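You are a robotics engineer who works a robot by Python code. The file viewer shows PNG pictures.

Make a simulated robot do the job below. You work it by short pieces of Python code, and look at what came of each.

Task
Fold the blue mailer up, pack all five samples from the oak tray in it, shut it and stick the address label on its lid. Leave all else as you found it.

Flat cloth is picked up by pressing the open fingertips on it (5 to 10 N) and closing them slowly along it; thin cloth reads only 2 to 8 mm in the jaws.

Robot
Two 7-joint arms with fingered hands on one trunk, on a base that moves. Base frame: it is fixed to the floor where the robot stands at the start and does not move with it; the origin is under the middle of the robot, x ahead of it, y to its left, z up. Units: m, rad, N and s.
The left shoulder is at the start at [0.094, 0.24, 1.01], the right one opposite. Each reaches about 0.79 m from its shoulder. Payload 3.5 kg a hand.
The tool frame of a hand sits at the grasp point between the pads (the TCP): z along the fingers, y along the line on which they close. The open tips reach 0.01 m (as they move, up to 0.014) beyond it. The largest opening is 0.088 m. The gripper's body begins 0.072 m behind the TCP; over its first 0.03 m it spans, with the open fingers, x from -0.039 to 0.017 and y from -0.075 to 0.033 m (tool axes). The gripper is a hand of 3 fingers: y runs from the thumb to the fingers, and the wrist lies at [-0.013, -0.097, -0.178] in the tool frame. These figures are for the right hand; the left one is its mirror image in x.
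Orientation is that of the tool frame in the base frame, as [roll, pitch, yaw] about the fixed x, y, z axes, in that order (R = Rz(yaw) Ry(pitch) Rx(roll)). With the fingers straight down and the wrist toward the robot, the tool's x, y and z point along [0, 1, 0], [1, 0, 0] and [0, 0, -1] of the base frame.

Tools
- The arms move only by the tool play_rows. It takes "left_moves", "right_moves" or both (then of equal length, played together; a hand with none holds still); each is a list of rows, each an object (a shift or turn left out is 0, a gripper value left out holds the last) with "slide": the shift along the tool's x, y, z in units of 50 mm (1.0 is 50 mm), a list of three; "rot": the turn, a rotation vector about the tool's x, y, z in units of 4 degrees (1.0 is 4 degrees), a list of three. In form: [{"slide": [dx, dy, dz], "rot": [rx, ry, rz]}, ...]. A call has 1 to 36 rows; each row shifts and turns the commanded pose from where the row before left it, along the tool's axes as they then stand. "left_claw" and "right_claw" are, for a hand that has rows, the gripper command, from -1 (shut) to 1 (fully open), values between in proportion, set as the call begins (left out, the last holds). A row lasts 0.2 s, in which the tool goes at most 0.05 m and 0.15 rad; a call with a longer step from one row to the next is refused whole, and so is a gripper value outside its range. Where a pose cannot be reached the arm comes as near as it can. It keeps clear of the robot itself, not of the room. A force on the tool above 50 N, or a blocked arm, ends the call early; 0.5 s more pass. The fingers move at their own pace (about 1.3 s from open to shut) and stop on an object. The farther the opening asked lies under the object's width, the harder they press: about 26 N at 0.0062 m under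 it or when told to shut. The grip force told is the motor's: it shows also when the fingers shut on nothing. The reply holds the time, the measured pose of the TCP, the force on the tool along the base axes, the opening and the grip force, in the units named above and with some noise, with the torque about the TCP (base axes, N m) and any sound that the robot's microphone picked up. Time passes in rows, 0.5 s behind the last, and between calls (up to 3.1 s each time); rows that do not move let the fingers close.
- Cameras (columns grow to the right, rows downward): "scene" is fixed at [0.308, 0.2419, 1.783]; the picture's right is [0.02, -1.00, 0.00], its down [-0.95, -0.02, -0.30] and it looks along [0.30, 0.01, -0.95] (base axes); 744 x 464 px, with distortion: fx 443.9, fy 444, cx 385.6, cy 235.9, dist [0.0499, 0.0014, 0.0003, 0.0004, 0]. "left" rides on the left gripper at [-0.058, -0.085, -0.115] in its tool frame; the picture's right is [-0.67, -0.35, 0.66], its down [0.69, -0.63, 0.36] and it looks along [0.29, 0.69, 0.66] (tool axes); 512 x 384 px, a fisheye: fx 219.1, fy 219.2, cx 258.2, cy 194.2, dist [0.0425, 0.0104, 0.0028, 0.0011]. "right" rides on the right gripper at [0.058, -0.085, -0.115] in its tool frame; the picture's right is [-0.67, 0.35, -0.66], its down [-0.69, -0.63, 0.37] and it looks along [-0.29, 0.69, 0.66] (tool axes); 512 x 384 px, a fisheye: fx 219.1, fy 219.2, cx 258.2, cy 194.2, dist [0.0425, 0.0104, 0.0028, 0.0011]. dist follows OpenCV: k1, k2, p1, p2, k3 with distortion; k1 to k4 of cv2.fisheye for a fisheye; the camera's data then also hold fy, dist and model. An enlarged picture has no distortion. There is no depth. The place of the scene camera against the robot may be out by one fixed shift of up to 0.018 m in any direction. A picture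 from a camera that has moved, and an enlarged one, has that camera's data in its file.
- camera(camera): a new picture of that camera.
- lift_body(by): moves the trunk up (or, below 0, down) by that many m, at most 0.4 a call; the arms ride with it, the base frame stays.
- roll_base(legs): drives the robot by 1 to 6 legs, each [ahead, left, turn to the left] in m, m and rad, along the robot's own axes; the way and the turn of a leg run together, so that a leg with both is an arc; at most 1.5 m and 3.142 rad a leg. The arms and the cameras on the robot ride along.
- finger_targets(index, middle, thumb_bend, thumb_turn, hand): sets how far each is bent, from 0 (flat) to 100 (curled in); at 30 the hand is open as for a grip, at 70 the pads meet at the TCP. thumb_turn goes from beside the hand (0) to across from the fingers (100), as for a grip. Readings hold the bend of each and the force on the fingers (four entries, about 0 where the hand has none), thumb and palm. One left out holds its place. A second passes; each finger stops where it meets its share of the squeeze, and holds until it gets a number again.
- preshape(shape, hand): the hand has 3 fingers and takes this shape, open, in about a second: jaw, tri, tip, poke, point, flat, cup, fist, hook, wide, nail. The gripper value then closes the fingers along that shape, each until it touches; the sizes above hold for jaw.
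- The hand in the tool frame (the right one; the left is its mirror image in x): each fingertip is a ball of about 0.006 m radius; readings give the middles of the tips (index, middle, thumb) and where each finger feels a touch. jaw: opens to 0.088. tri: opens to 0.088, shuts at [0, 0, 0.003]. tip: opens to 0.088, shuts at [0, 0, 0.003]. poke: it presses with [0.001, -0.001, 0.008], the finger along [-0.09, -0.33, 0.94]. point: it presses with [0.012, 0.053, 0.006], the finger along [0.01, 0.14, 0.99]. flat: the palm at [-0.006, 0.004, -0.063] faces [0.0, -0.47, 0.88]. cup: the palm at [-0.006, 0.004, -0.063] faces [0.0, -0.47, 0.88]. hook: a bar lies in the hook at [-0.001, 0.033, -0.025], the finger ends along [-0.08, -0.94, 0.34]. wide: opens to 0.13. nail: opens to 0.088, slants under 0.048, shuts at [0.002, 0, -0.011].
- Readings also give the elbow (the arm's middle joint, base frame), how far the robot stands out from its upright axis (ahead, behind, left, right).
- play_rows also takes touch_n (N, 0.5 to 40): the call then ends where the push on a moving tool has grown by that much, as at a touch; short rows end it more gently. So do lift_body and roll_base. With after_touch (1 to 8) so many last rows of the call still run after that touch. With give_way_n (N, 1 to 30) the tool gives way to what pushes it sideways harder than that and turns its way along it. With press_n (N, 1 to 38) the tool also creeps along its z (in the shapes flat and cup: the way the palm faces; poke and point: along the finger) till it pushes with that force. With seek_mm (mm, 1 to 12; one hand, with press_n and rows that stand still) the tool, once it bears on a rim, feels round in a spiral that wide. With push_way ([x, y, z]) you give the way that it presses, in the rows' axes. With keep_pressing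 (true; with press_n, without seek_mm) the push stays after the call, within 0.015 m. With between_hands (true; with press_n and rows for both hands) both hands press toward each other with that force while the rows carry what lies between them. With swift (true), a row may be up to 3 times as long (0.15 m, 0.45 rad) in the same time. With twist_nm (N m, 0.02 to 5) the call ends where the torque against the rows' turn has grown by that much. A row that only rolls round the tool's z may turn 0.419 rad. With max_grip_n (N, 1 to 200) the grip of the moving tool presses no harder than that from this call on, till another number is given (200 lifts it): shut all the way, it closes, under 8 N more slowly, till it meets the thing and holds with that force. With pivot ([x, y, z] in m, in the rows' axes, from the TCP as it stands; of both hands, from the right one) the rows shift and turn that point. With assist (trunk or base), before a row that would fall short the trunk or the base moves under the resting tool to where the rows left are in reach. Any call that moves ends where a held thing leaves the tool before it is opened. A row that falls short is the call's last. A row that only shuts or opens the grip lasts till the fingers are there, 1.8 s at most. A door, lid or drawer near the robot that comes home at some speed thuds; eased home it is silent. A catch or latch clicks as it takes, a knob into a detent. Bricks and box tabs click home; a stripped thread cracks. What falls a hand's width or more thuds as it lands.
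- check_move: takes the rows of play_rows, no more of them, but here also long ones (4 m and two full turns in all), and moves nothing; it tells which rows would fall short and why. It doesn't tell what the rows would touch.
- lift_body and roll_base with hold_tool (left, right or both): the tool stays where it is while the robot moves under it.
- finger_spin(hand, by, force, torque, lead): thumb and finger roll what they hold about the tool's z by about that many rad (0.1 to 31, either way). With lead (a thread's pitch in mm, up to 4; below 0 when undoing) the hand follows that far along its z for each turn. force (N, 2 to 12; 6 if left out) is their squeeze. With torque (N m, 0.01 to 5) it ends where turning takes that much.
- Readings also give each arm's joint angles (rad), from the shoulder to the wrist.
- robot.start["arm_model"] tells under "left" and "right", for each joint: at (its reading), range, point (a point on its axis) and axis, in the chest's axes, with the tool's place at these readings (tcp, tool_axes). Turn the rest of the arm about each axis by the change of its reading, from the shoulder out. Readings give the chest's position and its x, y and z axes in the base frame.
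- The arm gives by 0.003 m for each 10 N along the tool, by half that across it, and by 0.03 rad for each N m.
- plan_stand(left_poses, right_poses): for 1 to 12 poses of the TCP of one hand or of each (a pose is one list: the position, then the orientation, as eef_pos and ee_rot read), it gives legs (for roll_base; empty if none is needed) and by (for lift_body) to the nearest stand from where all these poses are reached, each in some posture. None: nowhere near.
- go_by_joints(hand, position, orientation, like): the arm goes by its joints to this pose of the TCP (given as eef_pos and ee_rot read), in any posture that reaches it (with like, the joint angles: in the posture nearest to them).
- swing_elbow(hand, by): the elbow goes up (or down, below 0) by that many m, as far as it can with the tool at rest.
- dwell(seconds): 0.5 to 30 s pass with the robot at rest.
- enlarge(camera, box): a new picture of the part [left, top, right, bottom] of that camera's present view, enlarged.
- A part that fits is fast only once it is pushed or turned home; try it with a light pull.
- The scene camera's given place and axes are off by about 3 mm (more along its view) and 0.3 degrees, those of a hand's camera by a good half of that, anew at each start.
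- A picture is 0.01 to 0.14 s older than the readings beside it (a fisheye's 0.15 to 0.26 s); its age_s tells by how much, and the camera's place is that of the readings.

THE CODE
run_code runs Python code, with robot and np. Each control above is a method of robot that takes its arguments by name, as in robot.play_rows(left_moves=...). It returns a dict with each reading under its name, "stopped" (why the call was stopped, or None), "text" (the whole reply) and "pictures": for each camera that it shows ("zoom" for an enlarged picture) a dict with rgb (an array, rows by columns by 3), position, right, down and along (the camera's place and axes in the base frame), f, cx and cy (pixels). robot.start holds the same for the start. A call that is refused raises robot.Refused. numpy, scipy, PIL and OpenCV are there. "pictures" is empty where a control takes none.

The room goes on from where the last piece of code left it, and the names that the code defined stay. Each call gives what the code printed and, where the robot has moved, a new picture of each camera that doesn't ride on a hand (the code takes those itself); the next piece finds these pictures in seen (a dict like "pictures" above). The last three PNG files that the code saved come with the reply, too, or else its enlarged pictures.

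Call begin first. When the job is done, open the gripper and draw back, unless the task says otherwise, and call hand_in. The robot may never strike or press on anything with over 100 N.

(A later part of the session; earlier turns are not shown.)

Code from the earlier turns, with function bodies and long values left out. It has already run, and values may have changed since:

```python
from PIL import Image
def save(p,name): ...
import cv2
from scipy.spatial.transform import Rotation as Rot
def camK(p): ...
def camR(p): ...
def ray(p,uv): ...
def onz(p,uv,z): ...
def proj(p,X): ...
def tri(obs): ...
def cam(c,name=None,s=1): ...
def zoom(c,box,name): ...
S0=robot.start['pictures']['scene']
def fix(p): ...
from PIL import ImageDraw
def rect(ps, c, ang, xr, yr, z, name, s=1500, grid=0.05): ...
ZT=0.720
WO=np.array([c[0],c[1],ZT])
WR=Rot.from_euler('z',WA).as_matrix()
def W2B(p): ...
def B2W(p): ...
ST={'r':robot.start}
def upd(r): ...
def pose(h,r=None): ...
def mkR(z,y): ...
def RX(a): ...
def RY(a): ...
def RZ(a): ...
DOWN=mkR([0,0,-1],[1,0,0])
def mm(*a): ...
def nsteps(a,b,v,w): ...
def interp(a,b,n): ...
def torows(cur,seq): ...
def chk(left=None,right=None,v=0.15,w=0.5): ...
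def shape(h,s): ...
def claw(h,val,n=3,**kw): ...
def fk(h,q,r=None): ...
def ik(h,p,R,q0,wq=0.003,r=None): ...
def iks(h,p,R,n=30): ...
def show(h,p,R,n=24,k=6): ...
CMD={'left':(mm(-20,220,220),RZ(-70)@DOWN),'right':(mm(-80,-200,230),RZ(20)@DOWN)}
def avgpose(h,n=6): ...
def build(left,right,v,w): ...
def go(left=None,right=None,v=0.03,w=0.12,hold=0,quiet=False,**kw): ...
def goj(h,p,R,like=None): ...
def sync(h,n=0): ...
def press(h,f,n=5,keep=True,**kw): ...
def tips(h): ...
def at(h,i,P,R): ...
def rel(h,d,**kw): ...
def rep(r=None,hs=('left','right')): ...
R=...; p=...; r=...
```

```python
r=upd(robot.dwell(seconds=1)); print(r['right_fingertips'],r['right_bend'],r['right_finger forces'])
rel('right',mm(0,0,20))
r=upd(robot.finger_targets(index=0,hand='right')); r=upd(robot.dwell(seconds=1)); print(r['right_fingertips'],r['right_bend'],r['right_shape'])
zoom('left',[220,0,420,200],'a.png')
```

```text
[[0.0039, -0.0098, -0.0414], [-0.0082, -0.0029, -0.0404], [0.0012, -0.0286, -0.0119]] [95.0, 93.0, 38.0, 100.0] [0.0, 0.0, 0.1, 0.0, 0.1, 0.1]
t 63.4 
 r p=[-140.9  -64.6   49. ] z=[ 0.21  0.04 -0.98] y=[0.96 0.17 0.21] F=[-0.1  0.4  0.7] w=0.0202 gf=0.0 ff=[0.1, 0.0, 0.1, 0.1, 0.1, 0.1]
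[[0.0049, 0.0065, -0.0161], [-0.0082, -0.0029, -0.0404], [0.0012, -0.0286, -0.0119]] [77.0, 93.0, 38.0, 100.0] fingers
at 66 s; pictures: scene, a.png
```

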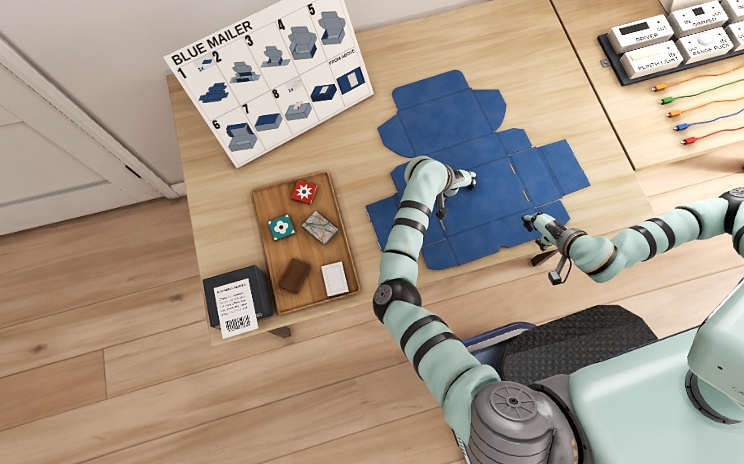

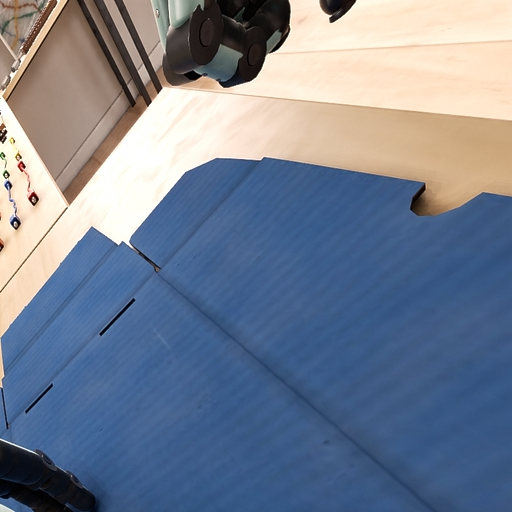

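```python
def fing(h,wait=6,**kw):
    r=upd(robot.finger_targets(hand=h,**kw)); idx={'index':0,'middle':1,'thumb_bend':2,'thumb_turn':3}
    for i in range(wait):
        if all(abs(r[h+'_bend'][idx[k]]-v)<3 for k,v in kw.items()): break
        r=upd(robot.dwell(seconds=0.7))
    print(h,r[h+'_bend'],r[h+'_fingertips']); return r
fing('right',index=5,middle=5)
Rn=RZ(8)@RY(2)@DOWN
go(right=at('right',2,mm(-168,-70,16),Rn))
go(right=at('right',2,mm(-168,-70,0),Rn),v=0.002,touch_n=2)
print(tips('right')*1000)
press('right',3,keep=False)
def F(h): return WR.T@np.array(ST['r'][h+'_ft_force'])
for i in range(6):
    rel('right',mm(3,0,0),v=0.0015,hold=2); print(tips('right')[2]*1000)
    if abs(F('right')[0])>5: break
zoom('right',[180,200,340,340],'b.png');zoom('scene',[470,200,590,290],'c.png');zoom('left',[250,0,450,200],'a.png')
```

```text
right [12.0, 25.0, 38.0, 100.0] [[0.009, 0.0714, -0.0121], [-0.0098, 0.0594, -0.0051], [0.0012, -0.0286, -0.0119]]
t 72.5 
 r p=[-139.9  -67.     5.5] z=[-0.03 -0.01 -1.  ] y=[ 0.99  0.14 -0.03] F=[-2.6  1.1  7.3] w=0.0903 gf=3.6 ff=[0.1, 6.8, 0.1, 0.0, 0.0, 0.0]
  right_touch: [-, [-0.0081, 0.0703, 0.0004], -]
t 73.4 STOP: stopped in row 2 (right hand): the force on the tool changed by as much as was asked; the commanded pose now l
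 r p=[-139.1  -68.3    6.8] z=[-0.02 -0.01 -1.  ] y=[ 0.99  0.14 -0.02] F=[ 0.2 -0.6  1.2] w=0.0903 gf=0.1 ff=[0.0, 1.0, 0.1, 0.0, 0.0, 0.0]
  right_touch: [-, [-0.0079, 0.0712, 0.0013], -]
   SYNC right [-139.1  -68.3    6.8] off [ 0.8 -1.  19.7] 0.6 deg
[[ -65.2929  -48.8165   20.7135]
 [ -68.2682  -67.3279    9.7984]
 [-167.2943  -70.9341   19.396 ]]
t 74.9 
 r p=[-139.6  -68.9    1.4] z=[-0.03 -0.   -1.  ] y=[ 0.99  0.14 -0.03] F=[-0.4 -0.5 -0.4] w=0.0903 gf=0.1 ff=[0.0, 0.0, 0.0, 0.0, 0.0, 0.0]
t 75.8 
 r p=[-136.9  -69.     3. ] z=[-0.04 -0.   -1.  ] y=[ 0.99  0.14 -0.04] F=[-0.1  0.6  1.1] w=0.0903 gf=0.1 ff=[0.0, 0.1, 0.1, 0.0, 0.1, 0.0]
[-164.9377  -71.685    15.9395]
t 77.0 
 r p=[-134.6  -69.8   -0.4] z=[-0.04 -0.   -1.  ] y=[ 0.99  0.14 -0.04] F=[ 0.9 -0.3 -0.4] w=0.0903 gf=0.0 ff=[0.0, 0.1, 0.0, 0.0, 0.0, 0.0]
[-162.6827  -72.5067   12.5395]
t 78.1 
 r p=[-131.1  -68.6   -0.1] z=[-0.04 -0.   -1.  ] y=[ 0.99  0.14 -0.04] F=[ 0.2 -0.1 -0.2] w=0.0903 gf=0.2 ff=[0.0, 0.2, 0.1, 0.0, 0.0, 0.0]
[-159.1363  -71.2446   12.8395]
t 79.0 
 r p=[-127.1  -67.     1.6] z=[-0.04 -0.   -1.  ] y=[ 0.99  0.14 -0.04] F=[ 0.9  0.1 -0.2] w=0.0903 gf=0.0 ff=[0.0, 0.0, 0.0, 0.1, 0.0, 0.1]
[-155.171   -69.7094   14.5395]
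t 79.9 
 r p=[-123.6  -67.2    0.6] z=[-0.04 -0.   -1.  ] y=[ 0.99  0.14 -0.04] F=[ 0.3  0.5 -0.2] w=0.0903 gf=0.2 ff=[0.1, 0.1, 0.1, 0.0, 0.0, 0.0]
[-151.5999  -69.8399   13.5395]
t 80.8 
 r p=[-121.9  -68.1    1. ] z=[-0.03 -0.   -1.  ] y=[ 0.99  0.14 -0.03] F=[-0.  -0.3  0.3] w=0.0903 gf=0.2 ff=[0.0, 0.3, 0.0, 0.1, 0.0, 0.1]
[-149.9448  -70.763    13.882 ]
at 81 s; pictures: scene, b.png, c.png, a.png
```

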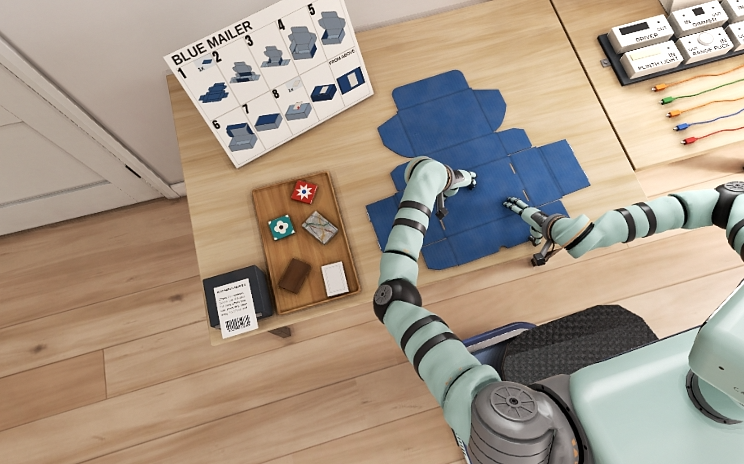

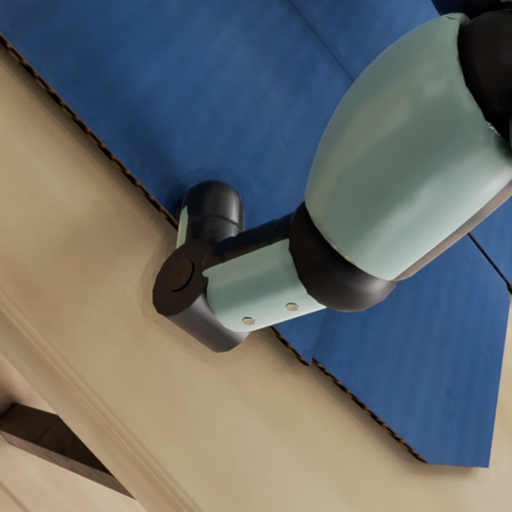

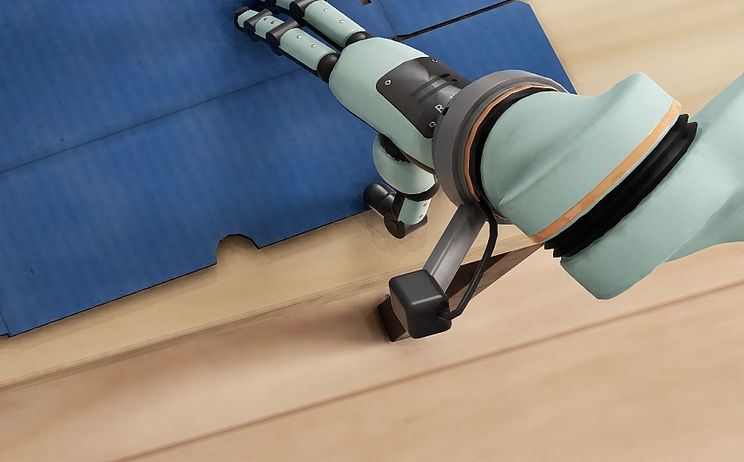

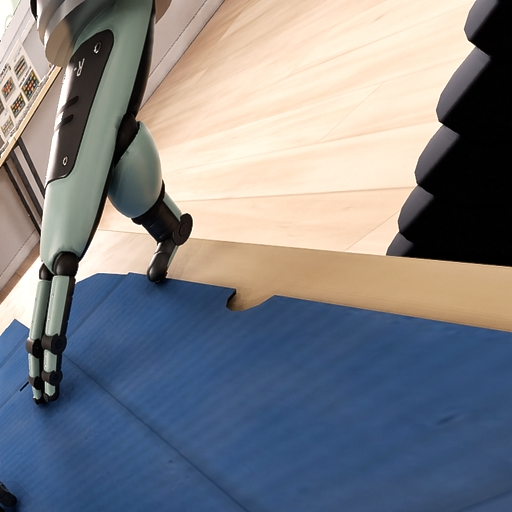

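```python
rel('right',mm(-20,0,10),max_grip_n=200)
fing('right',index=0,middle=0)
go(right=at('right',2,mm(-168,-70,14),Rn))
go(right=at('right',2,mm(-168,-70,0),Rn),v=0.002,touch_n=2)
print(tips('right')*1000)
rel('right',mm(0,0,-1),hold=2)
for i in range(6):
    rel('right',mm(3,0,0),v=0.0015,hold=2); print(tips('right')[2]*1000)
    if abs(F('right')[0])>5: break
zoom('right',[180,200,340,340],'b.png');zoom('scene',[470,200,590,290],'c.png');zoom('left',[250,30,370,150],'a.png')
```

```text
t 81.5 
 r p=[-140.6  -67.8   10.9] z=[-0.03 -0.   -1.  ] y=[ 0.99  0.14 -0.03] F=[-0.5 -0.1 -1. ] w=0.0903 gf=0.0 ff=[0.0, 0.0, 0.0, 0.0, 0.0, 0.0]
right [0.0, 0.0, 38.0, 100.0] [[0.0088, 0.0797, -0.0201], [-0.0093, 0.089, -0.0156], [0.0012, -0.0286, -0.0119]]
t 83.4 
 r p=[-138.9  -65.4    0.4] z=[-0.04 -0.01 -1.  ] y=[ 0.99  0.14 -0.04] F=[ 0.6 -1.2  0.5] w=0.0948 gf=0.0 ff=[0.0, 0.0, 0.0, 0.1, 0.1, 0.1]
t 84.9 STOP: stopped in row 5 (right hand): the force on the tool changed by as much as was asked; the commanded pose now l
 r p=[-139.4  -66.6   -5. ] z=[-0.04 -0.01 -1.  ] y=[ 0.99  0.14 -0.04] F=[-0.   0.2  1. ] w=0.0957 gf=0.2 ff=[0.1, 0.0, 0.0, 0.0, 1.1, 0.1]
  right_touch: [-, -, [-0.0017, -0.025, -0.0035]]
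   SYNC right [-139.4  -66.6   -5. ] off [0.5 0.7 7.9] 0.1 deg
[[ -59.6402  -46.5382   12.8921]
 [ -47.9766  -61.773    11.1716]
 [-167.4786  -69.2783    7.909 ]]
t 86.0 
 r p=[-139.6  -66.3   -5.2] z=[-0.04 -0.01 -1.  ] y=[ 0.99  0.14 -0.04] F=[-0.2 -0.3  3.3] w=0.0956 gf=2.1 ff=[0.0, 0.7, 0.0, 0.1, 2.9, 0.0]
  right_touch: [-, [-0.0093, 0.0895, -0.011], [-0.0035, -0.0251, -0.0035]]
t 87.0 
 r p=[-136.2  -66.2   -4.9] z=[-0.04 -0.01 -1.  ] y=[ 0.99  0.14 -0.04] F=[-1.9 -0.7  3.1] w=0.0944 gf=0.7 ff=[0.0, 0.6, 0.0, 0.0, 2.2, 0.1]
  right_touch: [-, [-0.0093, 0.0896, -0.0108], [-0.002, -0.0253, -0.0038]]
[-164.539   -70.3893    7.8284]
t 88.3 
 r p=[-134.   -66.4   -5.2] z=[-0.04 -0.01 -1.  ] y=[ 0.99  0.14 -0.04] F=[-0.1  0.3  0.5] w=0.0945 gf=0.4 ff=[0.0, 0.2, 0.0, 0.0, 0.5, 0.1]
  right_touch: [-, -, [-0.0034, -0.0252, -0.0033]]
[-162.3947  -70.6385    7.5284]
t 89.6 
 r p=[-130.6  -65.5   -5.9] z=[-0.04 -0.   -1.  ] y=[ 0.99  0.14 -0.04] F=[-0.7  0.7  3.3] w=0.0946 gf=1.3 ff=[0.0, 0.3, 0.0, 0.0, 3.1, 0.0]
  right_touch: [-, -, [-0.0026, -0.0246, -0.0041]]
[-158.9835  -69.7648    6.8281]
t 90.9 
 r p=[-128.5  -67.3   -4.5] z=[-0.04 -0.   -1.  ] y=[ 0.99  0.14 -0.04] F=[-1.6  1.   2.7] w=0.0955 gf=1.5 ff=[0.1, 0.1, 0.0, 0.0, 3.4, 0.0]
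  right_touch: [-, -, [0.0, -0.0246, -0.0064]]
[-157.2044  -69.9927    7.0324]
t 92.2 
 r p=[-126.3  -66.4   -4.8] z=[-0.04 -0.01 -1.  ] y=[ 0.99  0.14 -0.04] F=[-4.1 -1.2  3.6] w=0.0974 gf=3.4 ff=[0.0, 0.1, 0.0, 0.0, 7.0, 0.1]
  right_touch: [-, -, [0.0003, -0.0256, -0.0057]]
[-156.3676  -69.521     7.0048]
t 93.2 
 r p=[-123.4  -67.5   -4. ] z=[-0.04 -0.01 -1.  ] y=[ 0.99  0.14 -0.04] F=[-7.2 -1.6  5.4] w=0.0972 gf=4.8 ff=[0.0, 0.1, 0.0, 0.0, 9.4, 0.0]
  right_touch: [-, -, [-0.0008, -0.0271, -0.0048]]
[-152.143   -71.4221    8.0173]
at 93 s; pictures: scene, b.png, c.png, a.png
```

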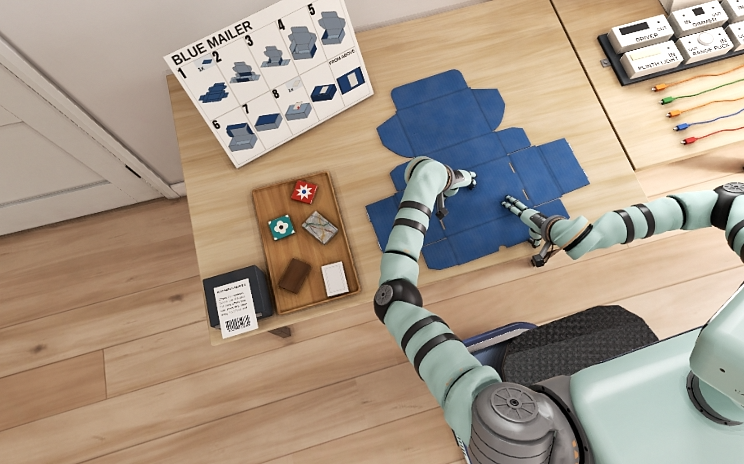

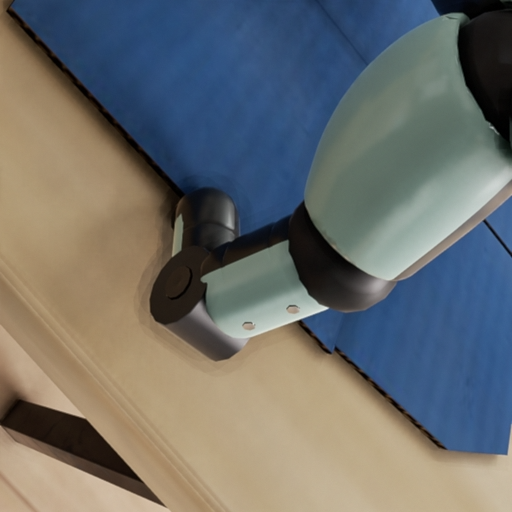

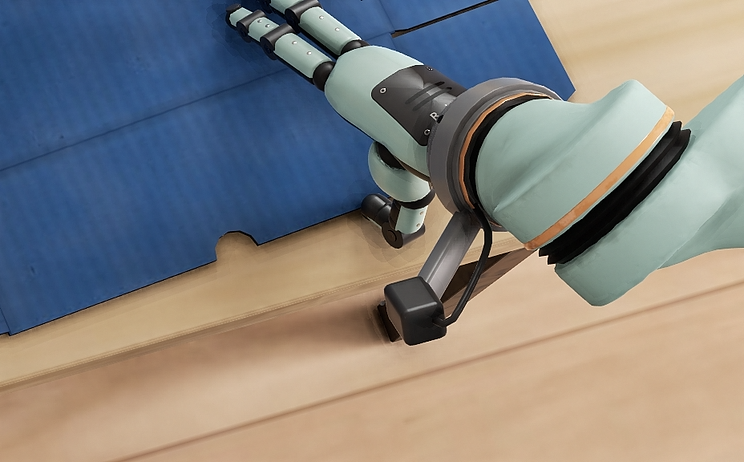

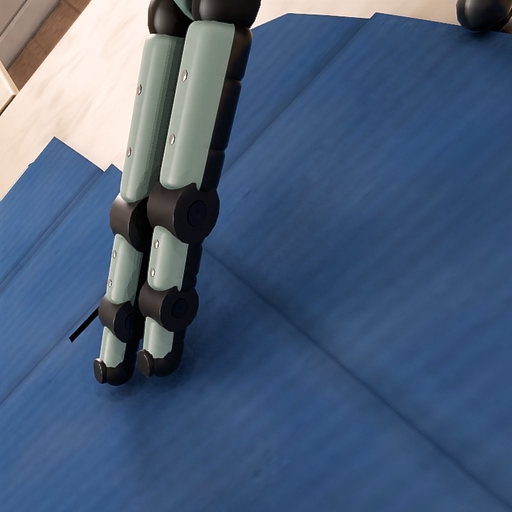

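```python
rel('right',mm(-1,0,2),v=0.001,hold=2); print(tips('right')[2]*1000)
for i in range(3):
    rel('right',mm(0.4,0,3),v=0.0015,hold=2); print(tips('right')[2]*1000)
zoom('right',[180,200,340,340],'b.png');zoom('scene',[470,200,590,290],'c.png');zoom('left',[290,0,410,120],'a.png')
```

```text
t 94.7 
 r p=[-123.3  -66.1   -4.7] z=[-0.04 -0.   -1.  ] y=[ 0.99  0.14 -0.04] F=[-3.7 -1.   0.5] w=0.0969 gf=1.8 ff=[0.1, 0.0, 0.0, 0.0, 3.6, 0.1]
  right_touch: [-, -, [-0.0022, -0.0267, -0.0052]]
[-152.0797  -70.0287    7.2013]
t 96.2 
 r p=[-122.   -67.6   -1.4] z=[-0.04 -0.   -1.  ] y=[ 0.99  0.14 -0.04] F=[-1.9 -0.7 -0.1] w=0.0967 gf=1.3 ff=[0.0, 0.0, 0.0, 0.0, 2.4, 0.1]
  right_touch: [-, -, [-0.0033, -0.0249, -0.0047]]
[-150.8248  -71.5503   10.5013]
t 97.5 
 r p=[-121.4  -67.7    2.5] z=[-0.04 -0.   -1.  ] y=[ 0.99  0.14 -0.04] F=[-0.6 -0.5 -0.3] w=0.0959 gf=0.2 ff=[0.0, 0.1, 0.0, 0.1, 0.0, 0.0]
[-149.0107  -71.2929   15.8555]
t 98.8 
 r p=[-121.8  -66.1    6.4] z=[-0.04 -0.01 -1.  ] y=[ 0.99  0.14 -0.04] F=[-0.5  0.2 -0.1] w=0.0959 gf=0.1 ff=[0.0, 0.0, 0.0, 0.1, 0.0, 0.0]
[-149.4159  -69.5782   19.699 ]
at 99 s; pictures: scene, b.png, c.png, a.png
```

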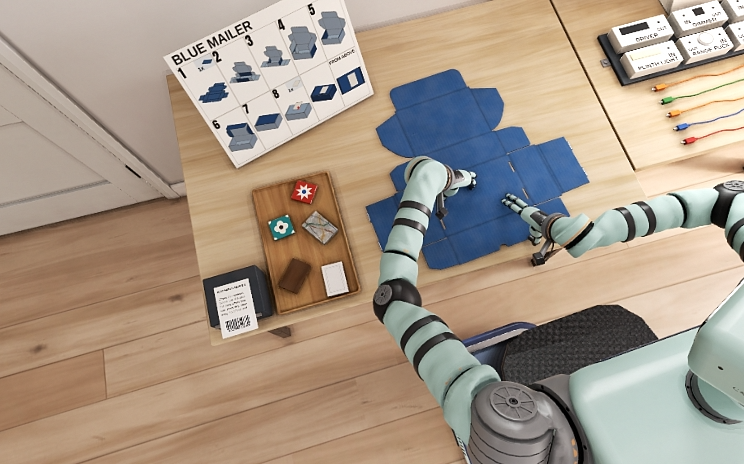

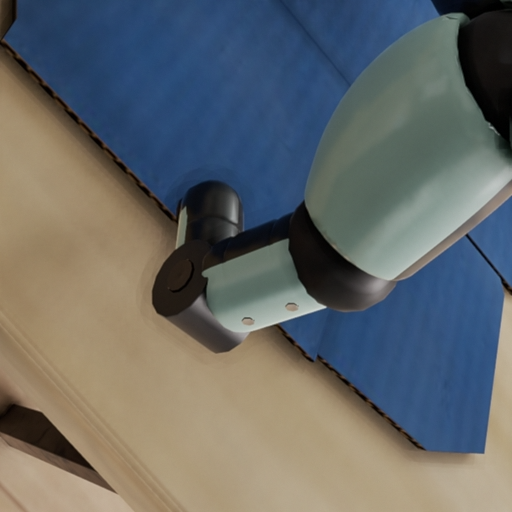

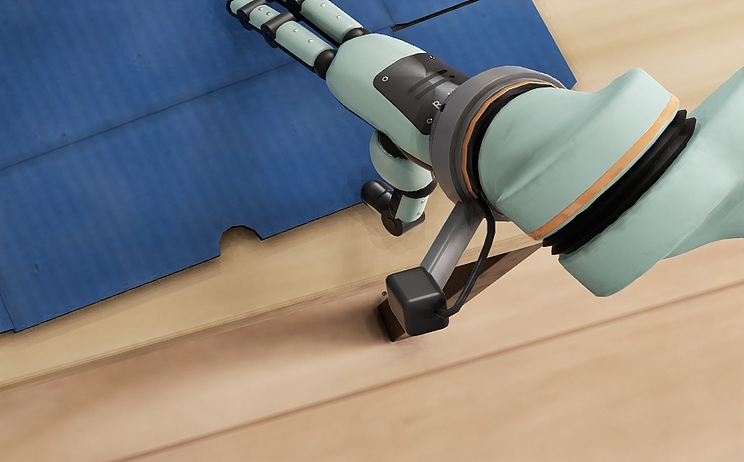

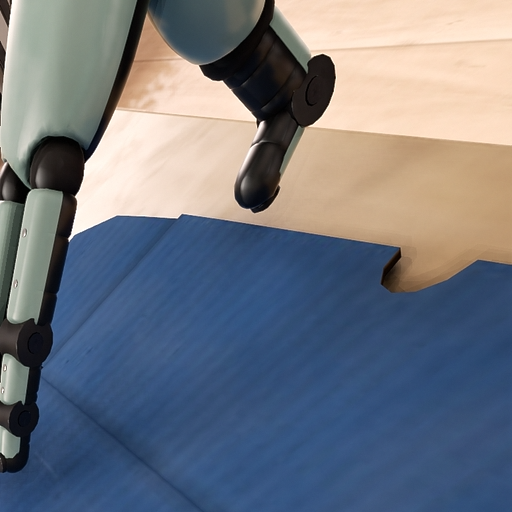

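```python
go(left=(CMD['left'][0]+mm(0,0,60),None),right=(CMD['right'][0]+mm(0,0,60),None),quiet=True)
go(left=(mm(0,260,160),RZ(-80)@DOWN),right=(mm(-80,-260,160),RZ(30)@DOWN),quiet=True)
def roll(legs,**kw):
    r=upd(robot.roll_base(legs=legs,**kw)); sync('left');sync('right'); print(r['stopped'],r['robot x, y, heading'],np.round(B2W(r['chest position'])*1000)); return r
roll([[-0.10,0,0]])
def M4(R=np.eye(3),t=(0,0,0)):
    T=np.eye(4);T[:3,:3]=R;T[:3,3]=t;return T
def hinge(p,ax,deg):
    R=Rot.from_rotvec(np.array(ax,float)*np.radians(deg)).as_matrix();p=np.array(p,float)/1000;return M4(R,p-R@p)
PAN={'base':(None,None,None,[(-77,-122),(77,-122),(77,122),(-77,122)]),
 'F':('base',(-77,0,0),(0,1,0),[(-77,-119),(-155,-119),(-155,-11),(-144,0),(-155,11),(-155,119),(-77,119)]),
 'B':('base',(77,0,0),(0,-1,0),[(77,-119),(155,-119),(155,119),(77,119)]),
 'lid':('B',(155,0,0),(0,-1,0),[(155,-110.5),(305,-110.5),(305,110.5),(155,110.5)]),
 'tuck':('lid',(305,0,0),(0,-1,0),[(305,-106),(354,-106),(370,-99),(377,-83),(377,83),(370,99),(354,106),(305,106)])}
for n,s in (('L',1),('R',-1)):
    m=lambda P:[(x,s*y) for x,y in P]
    PAN['Fe'+n]=('F',(0,s*119,0),(s,0,0),m([(-81,119),(-81,187),(-84,191),(-137,191),(-150,167),(-153,119)]))
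    PAN['Be'+n]=('B',(0,s*119,0),(s,0,0),m([(81,119),(81,187),(84,191),(136,191),(149,167),(152,119)]))
    PAN['W'+n]=('lid',(0,s*110.5,0),(s,0,0),m([(157,110.5),(159,122),(170,143),(190,161),(221,179),(274,179),(298,110.5)]))
    PAN['S'+n]=('base',(0,s*122,0),(s,0,0),m([(-78.5,122),(-78.5,200),(78.5,200),(78.5,122)]))
    PAN['M'+n]=('S'+n,(0,s*200,0),(s,0,0),m([(-74.5,200),(-74.5,206.5),(74.5,206.5),(74.5,200)]))
    PAN['I'+n]=('M'+n,(0,s*206.5,0),(s,0,0),m([(-74.5,206.5),(-71.5,282),(-56,282),(-54,285),(-28,285),(-26,282),(26,282),(28,285),(54,285),(56,282),(71.5,282),(74.5,206.5)]))
BX={'x':-0.001,'y':0.,'a':0.}; ANG={}
def Tp(n,bx=None,an=None):
    bx=bx or BX; an=ANG if an is None else an
    if n=='base': return M4(RZ(bx['a'])@RY(bx.get('pitch',0))@RX(bx.get('roll',0)),(bx['x'],bx['y'],bx.get('z',0.002)))
    pa,p,ax,_=PAN[n]; return Tp(pa,bx,an)@hinge(p,ax,an.get(n,0))
def pp(n,x,y,z=0,bx=None,an=None):
    return (Tp(n,bx,an)@np.array([x/1000,y/1000,z/1000,1]))[:3]
def bp(x,y,z):
    "box-frame mm (z above table) to work frame"
    return np.array([BX['x'],BX['y'],0])+RZ(BX['a'])@mm(x,y,z)
def bR(R): return RZ(BX['a'])@R
def W2Bn(P): return WO+np.asarray(P)@WR.T
def over(p,name,bx=None,an=None,only=None,s=1,pts=None):
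    I=Image.fromarray(np.asarray(p['rgb']).astype(np.uint8))
    if s!=1: I=I.resize((int(I.width*s),int(I.height*s)),Image.LANCZOS)
    d=ImageDraw.Draw(I,'RGBA')
    for n in (only if only is not None else PAN):
        P=np.array([pp(n,x,y,0,bx,an) for x,y in PAN[n][3]]); P=np.vstack([P,P[:1]])
        Q=np.vstack([np.linspace(P[i],P[i+1],6) for i in range(len(P)-1)])
        Qb=W2Bn(Q)
        if ((Qb-p['position'])@p['along']).min()<0.01: continue
        d.line([tuple((u+0.5)*s-0.5) for u in proj(p,Qb)],fill=(255,255,0,150),width=1)
    if pts is not None:
        for u in proj(p,W2Bn(np.array(pts).reshape(-1,3))): u=(u+0.5)*s-0.5; d.ellipse([u[0]-3,u[1]-3,u[0]+3,u[1]+3],outline=(255,0,0,255))
    I.save(name)
def sz(name=None,ctr=None,half=0.3,z=0.03):
    ctr=np.array([BX['x'],BX['y'],z]) if ctr is None else ctr
    u=proj(fix(S0),W2B(ctr))[0]; hw=half/1.1*444; hh=hw*464/744
    box=[max(0,u[0]-hw),max(0,u[1]-hh),min(744,u[0]+hw),min(464,u[1]+hh)]
    p=fix(robot.enlarge(camera='scene',box=[int(b) for b in box])['pictures']['zoom'])
    if name: save(p,name)
    return p
def bluemask(p):
    im=np.asarray(p['rgb']).astype(float); return ((im[...,2]-im[...,0])>18)&(im[...,2]>im[...,1]+8)
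def fitpose(p,keys=('x','y','a'),angs=(),bx=None,an=None,verbose=True):
    "fit the model's silhouette to the blue mask"
    from scipy.optimize import minimize
    bx=dict(bx or BX); an=dict(ANG if an is None else an); m=bluemask(p); im=np.asarray(p['rgb']).astype(float)
    wood=(im[...,0]-im[...,2]>20); Wt=cv2.GaussianBlur(m*1.0-wood*1.0,(0,0),1.0)
    def unpack(v):
        b=dict(bx);a=dict(an)
        for k,x in zip(keys,v): b[k]=bx.get(k,0)+(x/1000 if k in 'xyz' else x*0.3)
        for k,x in zip(angs,v[len(keys):]): a[k]=an.get(k,0)+x
        return b,a
    def f(v):
        b,a=unpack(v); img=np.zeros(m.shape,np.uint8)
        for n in PAN:
            T=Tp(n,b,a); P=np.c_[np.array(PAN[n][3])/1000,np.zeros(len(PAN[n][3]))]@T[:3,:3].T+T[:3,3]
            cv2.fillPoly(img,[np.round(proj(p,W2Bn(P))*16).astype(np.int32)],255,cv2.LINE_AA,4)
        return -(img*Wt).sum()/255
    n=len(keys)+len(angs); x0=np.zeros(n)
    for st in (8,2):
        s=minimize(f,x0,method='Nelder-Mead',options={'initial_simplex':np.vstack([x0,x0+np.eye(n)*st]),'xatol':0.1,'fatol':1,'maxfev':900}); x0=s.x
    b,a=unpack(x0)
    if verbose: print({k:round(float(v)*(1000 if k in 'xyz' else 1),1) for k,v in b.items()},{k:round(float(v),1) for k,v in a.items()})
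    return b,a
Z=sz(ctr=mm(90,0,0),half=0.45); BX,_=fitpose(Z); over(Z,'a.png',s=1.6)
e=[B2W(x) for x in onz(fix(S0),[(212,345),(400,293),(657,219)],ZT)]; print(np.array(e)*1000)
```

```text
None [0.1511, -0.2165, 0.353] [-617.   -0.  407.]
{'x': 6.6, 'y': -0.1, 'a': 1.8} {}
[[-142.5104  725.5377    0.    ]
 [-170.9466  274.6484    0.    ]
 [-201.3202 -394.8186    0.    ]]
at 104 s; pictures: scene, a.png
```

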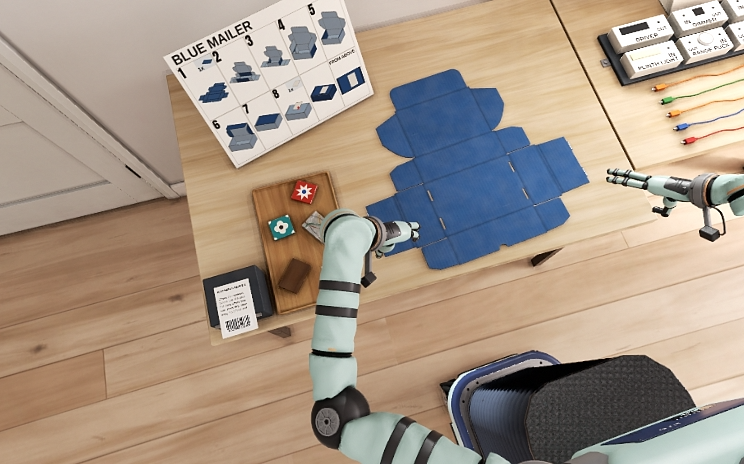

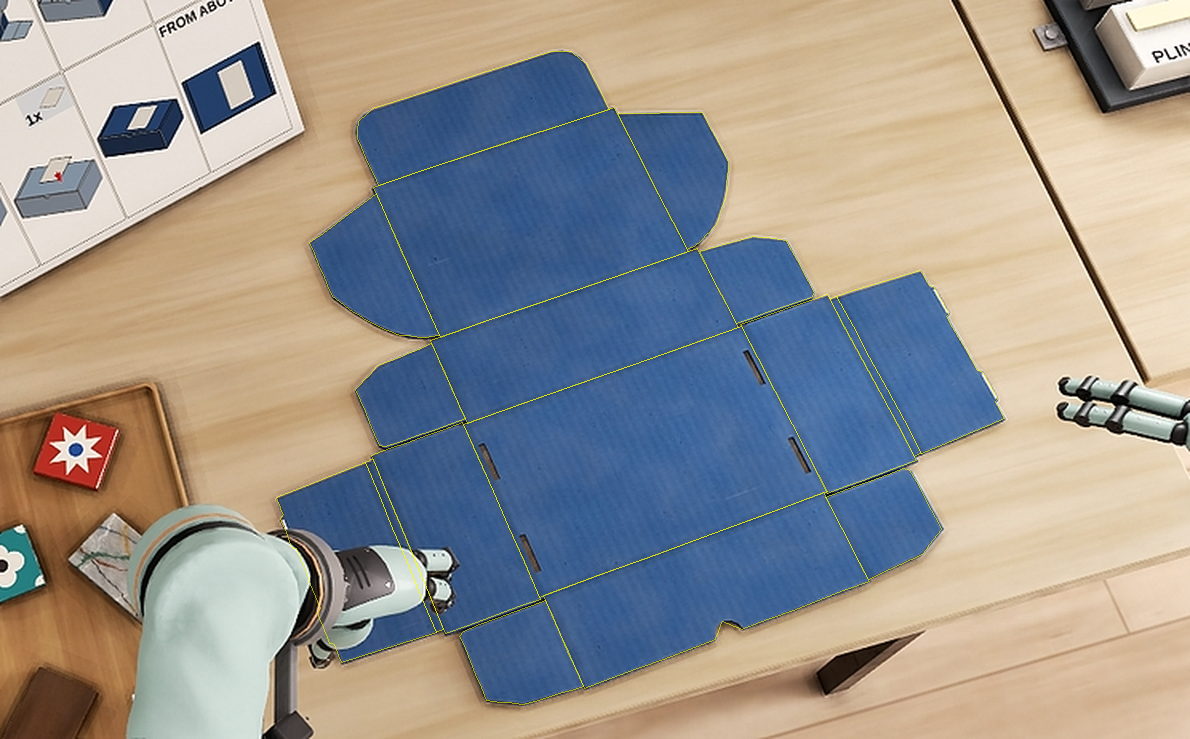

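```python
RH=RZ(-80)@RY(-1.1)@DOWN   # left hold pose, leaned so that thumb and middle both touch
print((RH@np.array([0,0.04,0]))[2], CMD['left'][1][:,1])
go(left=[(bp(25,40,60),bR(RH)),(bp(25,40,18),None)],quiet=True)
go(left=(bp(25,40,5),None),v=0.003,touch_n=3,quiet=True)
press('left',6,keep=False)
def drag(h,new,f=6,v=0.012):
    p,R=CMD[h]; da=new['a']-BX['a']; o0=np.array([BX['x'],BX['y'],0]);o1=np.array([new['x'],new['y'],0])
    r=go(**{h:(o1+RZ(da)@(p-o0),RZ(da)@R)},v=v,w=0.04,press_n=f); BX.update(new); return r
drag('left',{'x':-0.138,'y':-0.02,'a':-3})
Z=sz(ctr=bp(90,0,0),half=0.45); BX,_=fitpose(Z); over(Z,'a.png',s=1.6)
```

```text
0.0007678976959875866 [ 0.1628 -0.9866 -0.0056]
   SYNC left [15.6 71.5 71.8] off [-14.7  30.8  53.8] 0.3 deg
   SYNC left [14.6 67.  66.2] off [-15.6  26.3  61.2] 0.0 deg
t 108.6 
 l p=[13.2 67.1 63.1] z=[ 0.01 -0.01 -1.  ] y=[ 0.2  -0.98  0.02] F=[ 0.1  0.2 -0.3] w=0.0704 gf=0.0 ff=[0.0, 0.1, 0.1, 0.0, 0.1, 0.0]
  | left hand out of reach, approached as far as the arm can: row 2 (row 2: the arm is stretched; short by 0.0 m and 0.0 rad)
t 109.3 
 l p=[10.6 65.9 60.7] z=[ 0.   -0.02 -1.  ] y=[ 0.2  -0.98  0.02] F=[ 0.4 -0.1 -0.4] w=0.0704 gf=0.1 ff=[0.0, 0.0, 0.1, 0.0, 0.1, 0.0]
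  | left hand out of reach, approached as far as the arm can: row 1 (row 1: joint 4 at its end (1 is at the shoulder); short by 0.008 m and 0.0 rad)
   SYNC left [10.6 65.9 60.7] off [136.3  19.4  -2.4] 4.8 deg
{'x': 6.6, 'y': -0.5, 'a': 1.9} {}
at 109 s; pictures: scene, a.png
```

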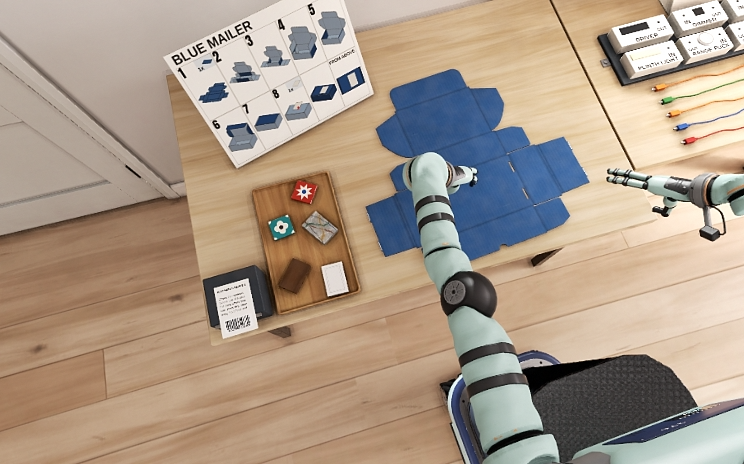

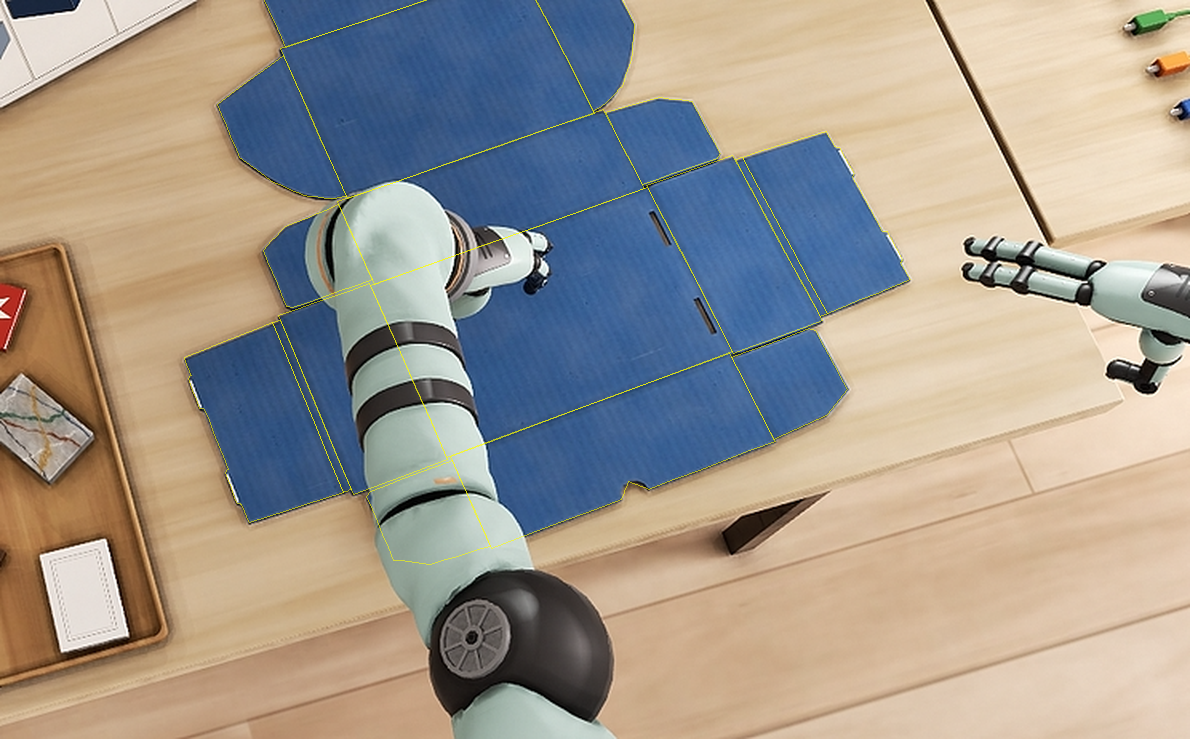

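```python
class Halt(Exception): pass
def go(left=None,right=None,v=0.03,w=0.12,hold=0,quiet=True,**kw):
    rows,end=build(left,right,v,w)
    for h in rows: rows[h]+=[{'slide':[0,0,0]}]*hold
    n=len(next(iter(rows.values()))); short=False
    for i in range(0,n,36):
        r=upd(robot.play_rows(**{h+'_moves':rows[h][i:i+36] for h in rows},**kw))
        short='out of reach' in r['text']
        if r['stopped'] or short: break
    snd=[l for l in r['text'].split('\n') if 'sound' in l or 'heard' in l or 'click' in l]
    if not quiet or r['stopped'] or short or snd: rep(r,tuple(rows))
    bad=False
    for h in rows:
        p,R=pose(h); e=np.linalg.norm(p-end[h][0]); a=np.degrees(np.linalg.norm(Rot.from_matrix(R.T@end[h][1]).as_rotvec()))
        if r['stopped'] or short or e>0.008 or a>4 or 'press_n' in kw:
            sync(h); print('   SYNC',h,np.round(CMD[h][0]*1000,1),'off',np.round((CMD[h][0]-end[h][0])*1000,1),'%.1f deg'%a)
            if (e>0.008 or a>4) and not (r['stopped'] and 'touch_n' in kw) and 'press_n' not in kw: bad=True
        else: CMD[h]=end[h]
    if bad or (short and e>0.004) or (r['stopped'] and 'touch_n' not in kw): raise Halt(r['stopped'] or 'short')
    return r
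def body(by,**kw):
    r=upd(robot.lift_body(by=by,**kw)); sync('left');sync('right'); print(r['stopped'],np.round(B2W(r['chest position'])*1000),r['trunk travel left (down, up)']); return r
BX={'x':0.0066,'y':-0.0003,'a':1.85}
go(left=(mm(-40,120,170),RZ(-70)@DOWN),right=(mm(-130,-280,200),RZ(30)@DOWN))
body(-0.05); roll([[0.03,0,0]])
go(left=[(bp(5,40,60),bR(RH)),(bp(5,40,18),None)])
go(left=(bp(5,40,5),None),v=0.003,touch_n=3)
press('left',6,keep=False)
drag('left',{'x':-0.138,'y':-0.02,'a':-3})
Z=sz(ctr=bp(90,0,0),half=0.45); BX,_=fitpose(Z); over(Z,'a.png',s=1.6)
```

```text
None [-597.    0.  355.] [-0.157, 0.297]
None [0.1795, -0.2041, 0.353] [-567.   -1.  356.]
t 117.2 STOP: stopped in row 4 (left hand): the force on the tool changed by as much as was asked; the commanded pose now li
 l p=[12.3 40.5 12.3] z=[ 0.   -0.02 -1.  ] y=[ 0.21 -0.98  0.02] F=[-0.3  0.3  0. ] w=0.0697 gf=0.0 ff=[0.0, 0.1, 0.1, 0.1, 0.4, 0.1]
  left_touch: [-, -, [-0.001, -0.0436, 0.0092]]
   SYNC left [12.3 40.5 12.3] off [2.  0.7 7.3] 0.2 deg
t 118.4 
 l p=[11.1 40.1 11.8] z=[ 0.01 -0.02 -1.  ] y=[ 0.21 -0.98  0.02] F=[0.7 0.1 5.6] w=0.0692 gf=0.0 ff=[0.0, 3.6, 0.0, 0.0, 2.7, 0.0]
  left_touch: [-, [0.0084, 0.0419, 0.0095], [-0.002, -0.0473, 0.0087]]
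   SYNC left [-129.6   20.9   12.1] off [0.5 1.  0.3] 0.2 deg
{'x': 6.0, 'y': -0.2, 'a': 2.1} {}
at 121 s; pictures: scene, a.png
```

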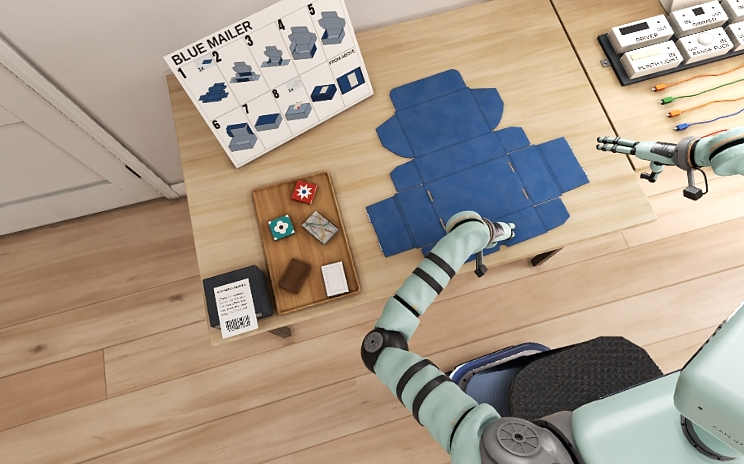

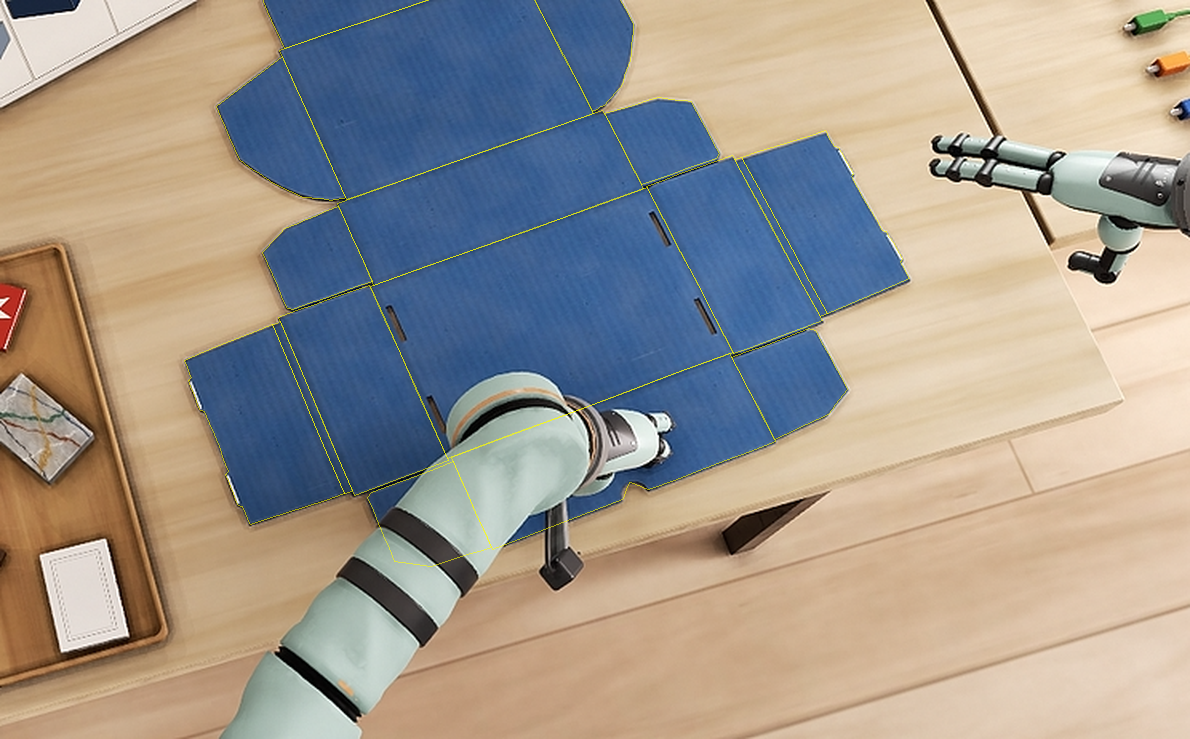

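```python
rep(hs=('left',))
go(left=(CMD['left'][0]+mm(0,0,30),None))
r=shape('left','wide'); r=upd(robot.dwell(seconds=0.5)); print(r['left_fingertips'],r['left_bend'])
RH=RZ(-85)@DOWN
go(left=[(bp(0,20,40),bR(RH)),(bp(0,20,10),None)])
print(tips('left')*1000)
go(left=(bp(0,20,-12),None),v=0.003,touch_n=3)
press('left',7,keep=False)
b0=dict(BX)
drag('left',{'x':-0.02,'y':-0.004,'a':1},f=7); rep(hs=('left',))
Z=sz(ctr=bp(90,0,0),half=0.45); BX,_=fitpose(Z); over(Z,'a.png',s=1.6)
```

```text
t 121.3 
 l p=[-129.6   20.9   12.1] z=[ 0.01 -0.01 -1.  ] y=[ 0.12 -0.99  0.01] F=[ 2.5 -1.3  6.3] w=0.0686 gf=0.1 ff=[0.0, 0.0, 0.1, 0.1, 6.4, 0.0]
  left_touch: [-, -, [-0.0023, -0.047, 0.0082]]
[[-0.0051, 0.0702, -0.0129], [0.0101, 0.0711, -0.0116], [-0.0012, -0.0713, -0.013]] [13.0, 15.0, 0.0, 100.0]
[[  5.5995 -50.3701  20.0931]
 [ 20.7954 -49.4788  18.741 ]
 [ -7.2698  90.5917  18.8202]]
t 127.0 STOP: stopped in row 6 (left hand): the force on the tool changed by as much as was asked; the commanded pose now li
 l p=[ 4.1 17.2 -4.9] z=[-0.   -0.01 -1.  ] y=[ 0.12 -0.99  0.01] F=[0.6 0.1 1.5] w=0.1296 gf=0.1 ff=[0.1, 1.0, 0.1, 0.1, 0.6, 0.0]
  left_touch: [-, [0.0074, 0.0729, -0.0057], [-0.0002, -0.071, -0.0078]]
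   SYNC left [ 4.1 17.2 -4.9] off [-1.1 -2.5  7.1] 0.7 deg
t 128.1 
 l p=[ 4.4 17.3 -5. ] z=[ 0.   -0.02 -1.  ] y=[ 0.13 -0.99  0.02] F=[0.4 1.  6.6] w=0.1301 gf=0.1 ff=[0.0, 4.9, 0.0, 0.0, 2.3, 0.0]
  left_touch: [-, [0.0087, 0.0748, -0.0058], [-0.0014, -0.0716, -0.0077]]
   SYNC left [-20.8  13.9  -4. ] off [0.5 0.3 1. ] 0.1 deg
t 129.2 
 l p=[-20.8  13.9  -4. ] z=[-0.   -0.01 -1.  ] y=[ 0.11 -0.99  0.01] F=[2.7 0.2 6.8] w=0.1301 gf=0.0 ff=[0.0, 3.7, 0.0, 0.0, 3.1, 0.1]
  left_touch: [-, [0.0084, 0.0759, -0.0067], [0.001, -0.0705, -0.0082]]
{'x': 5.0, 'y': -0.0, 'a': 2.1} {}
at 129 s; pictures: scene, a.png
```

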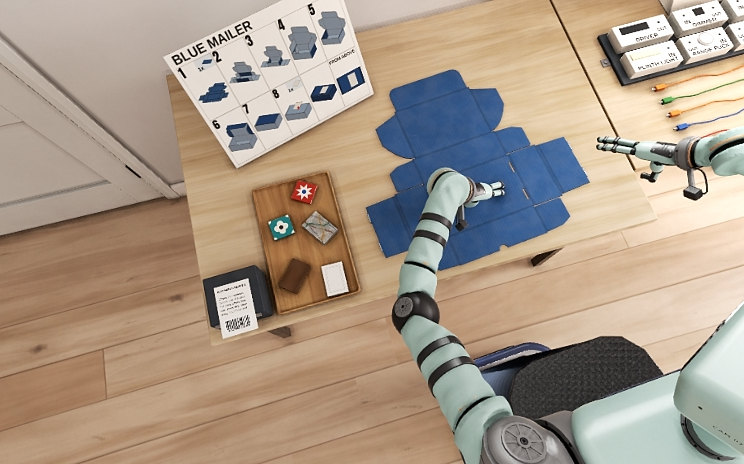

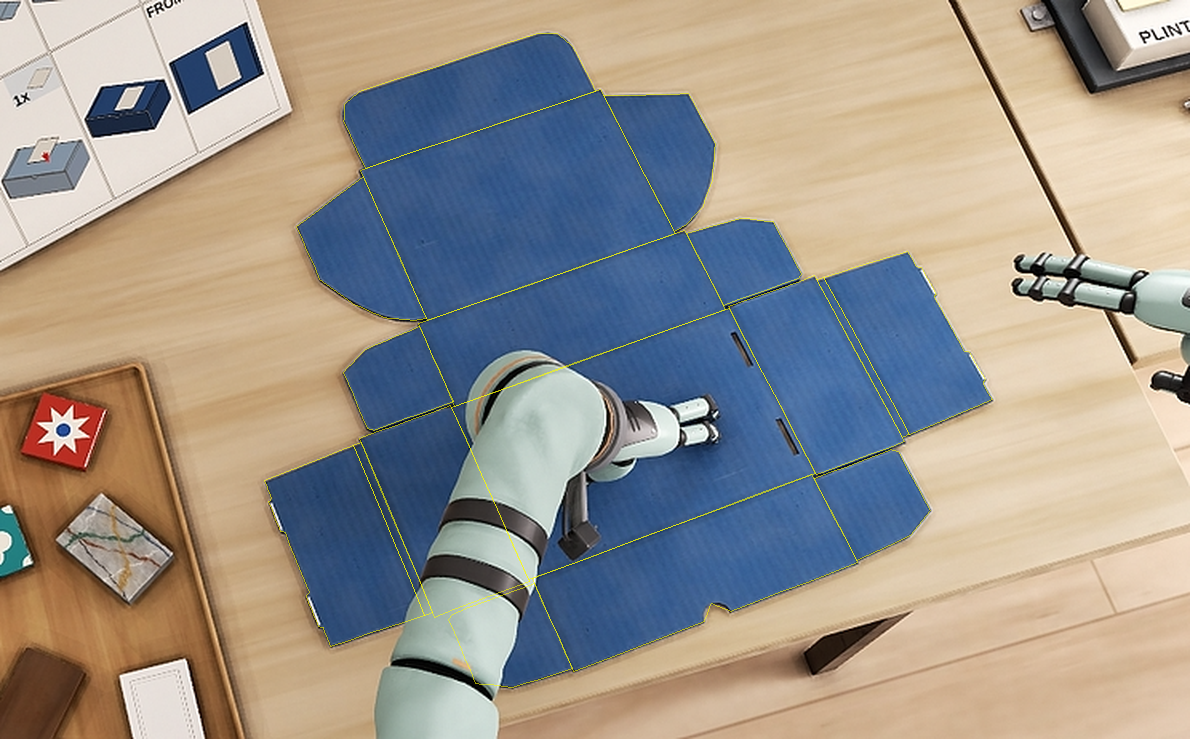

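```python
go(left=(CMD['left'][0]+mm(0,0,20),None))
fing('left',index=0,middle=0)
t=np.array(ST['r']['left_fingertips']); tilt=np.degrees(np.arctan2(t[2,2]-t[1,2],t[1,1]-t[2,1])); print(tilt)
RH=RZ(-85)@RY(tilt)@DOWN; print((t@RH.T)[:,2])
go(left=[(bp(0,20,20),bR(RH)),(bp(0,20,2),None)])
go(left=(bp(0,20,-15),None),v=0.003,touch_n=3)
press('left',7,keep=False)
drag('left',{'x':-0.02,'y':-0.004,'a':1},f=7); rep(hs=('left',))
Z=sz(ctr=bp(90,0,0),half=0.45); BX,_=fitpose(Z); over(Z,'a.png',s=1.6)
```

```text
left [0.0, 0.0, 0.0, 100.0] [[-0.0099, 0.0813, -0.0202], [0.0094, 0.0885, -0.0152], [-0.0012, -0.0714, -0.0133]]
0.680780850696673
[0.0192 0.0141 0.0141]
t 134.0 STOP: stopped in row 4 (left hand): the force on the tool changed by as much as was asked; the commanded pose now li
 l p=[ 4.6 20.8 -6.8] z=[-0.01  0.02 -1.  ] y=[ 0.11 -0.99 -0.02] F=[-0.6  0.4  1.9] w=0.1373 gf=0.9 ff=[0.0, 0.4, 0.0, 0.0, 1.1, 0.1]
  left_touch: [-, [0.0092, 0.0886, -0.0115], [0.0003, -0.0709, -0.0085]]
   SYNC left [ 4.6 20.8 -6.8] off [0.3 0.8 8.2] 0.8 deg
t 135.1 
 l p=[ 4.4 20.3 -7.1] z=[-0.    0.02 -1.  ] y=[ 0.11 -0.99 -0.02] F=[0.5 0.1 7.5] w=0.1374 gf=3.1 ff=[0.1, 2.9, 0.0, 0.0, 4.3, 0.0]
  left_touch: [-, [0.009, 0.0886, -0.0121], [-0.0009, -0.0713, -0.0097]]
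   SYNC left [-19.9  16.4  -8.8] off [ 0.3  0.1 -1.7] 0.5 deg
t 136.2 
 l p=[-19.9  16.4  -8.8] z=[-0.    0.03 -1.  ] y=[ 0.1  -1.   -0.03] F=[1.8 0.3 3.8] w=0.1373 gf=2.2 ff=[0.0, 0.0, 0.0, 0.0, 5.1, 0.0]
  left_touch: [-, -, [0.0021, -0.0713, -0.0091]]
{'x': -3.4, 'y': -1.7, 'a': 2.3} {}
at 136 s; pictures: scene, a.png
```

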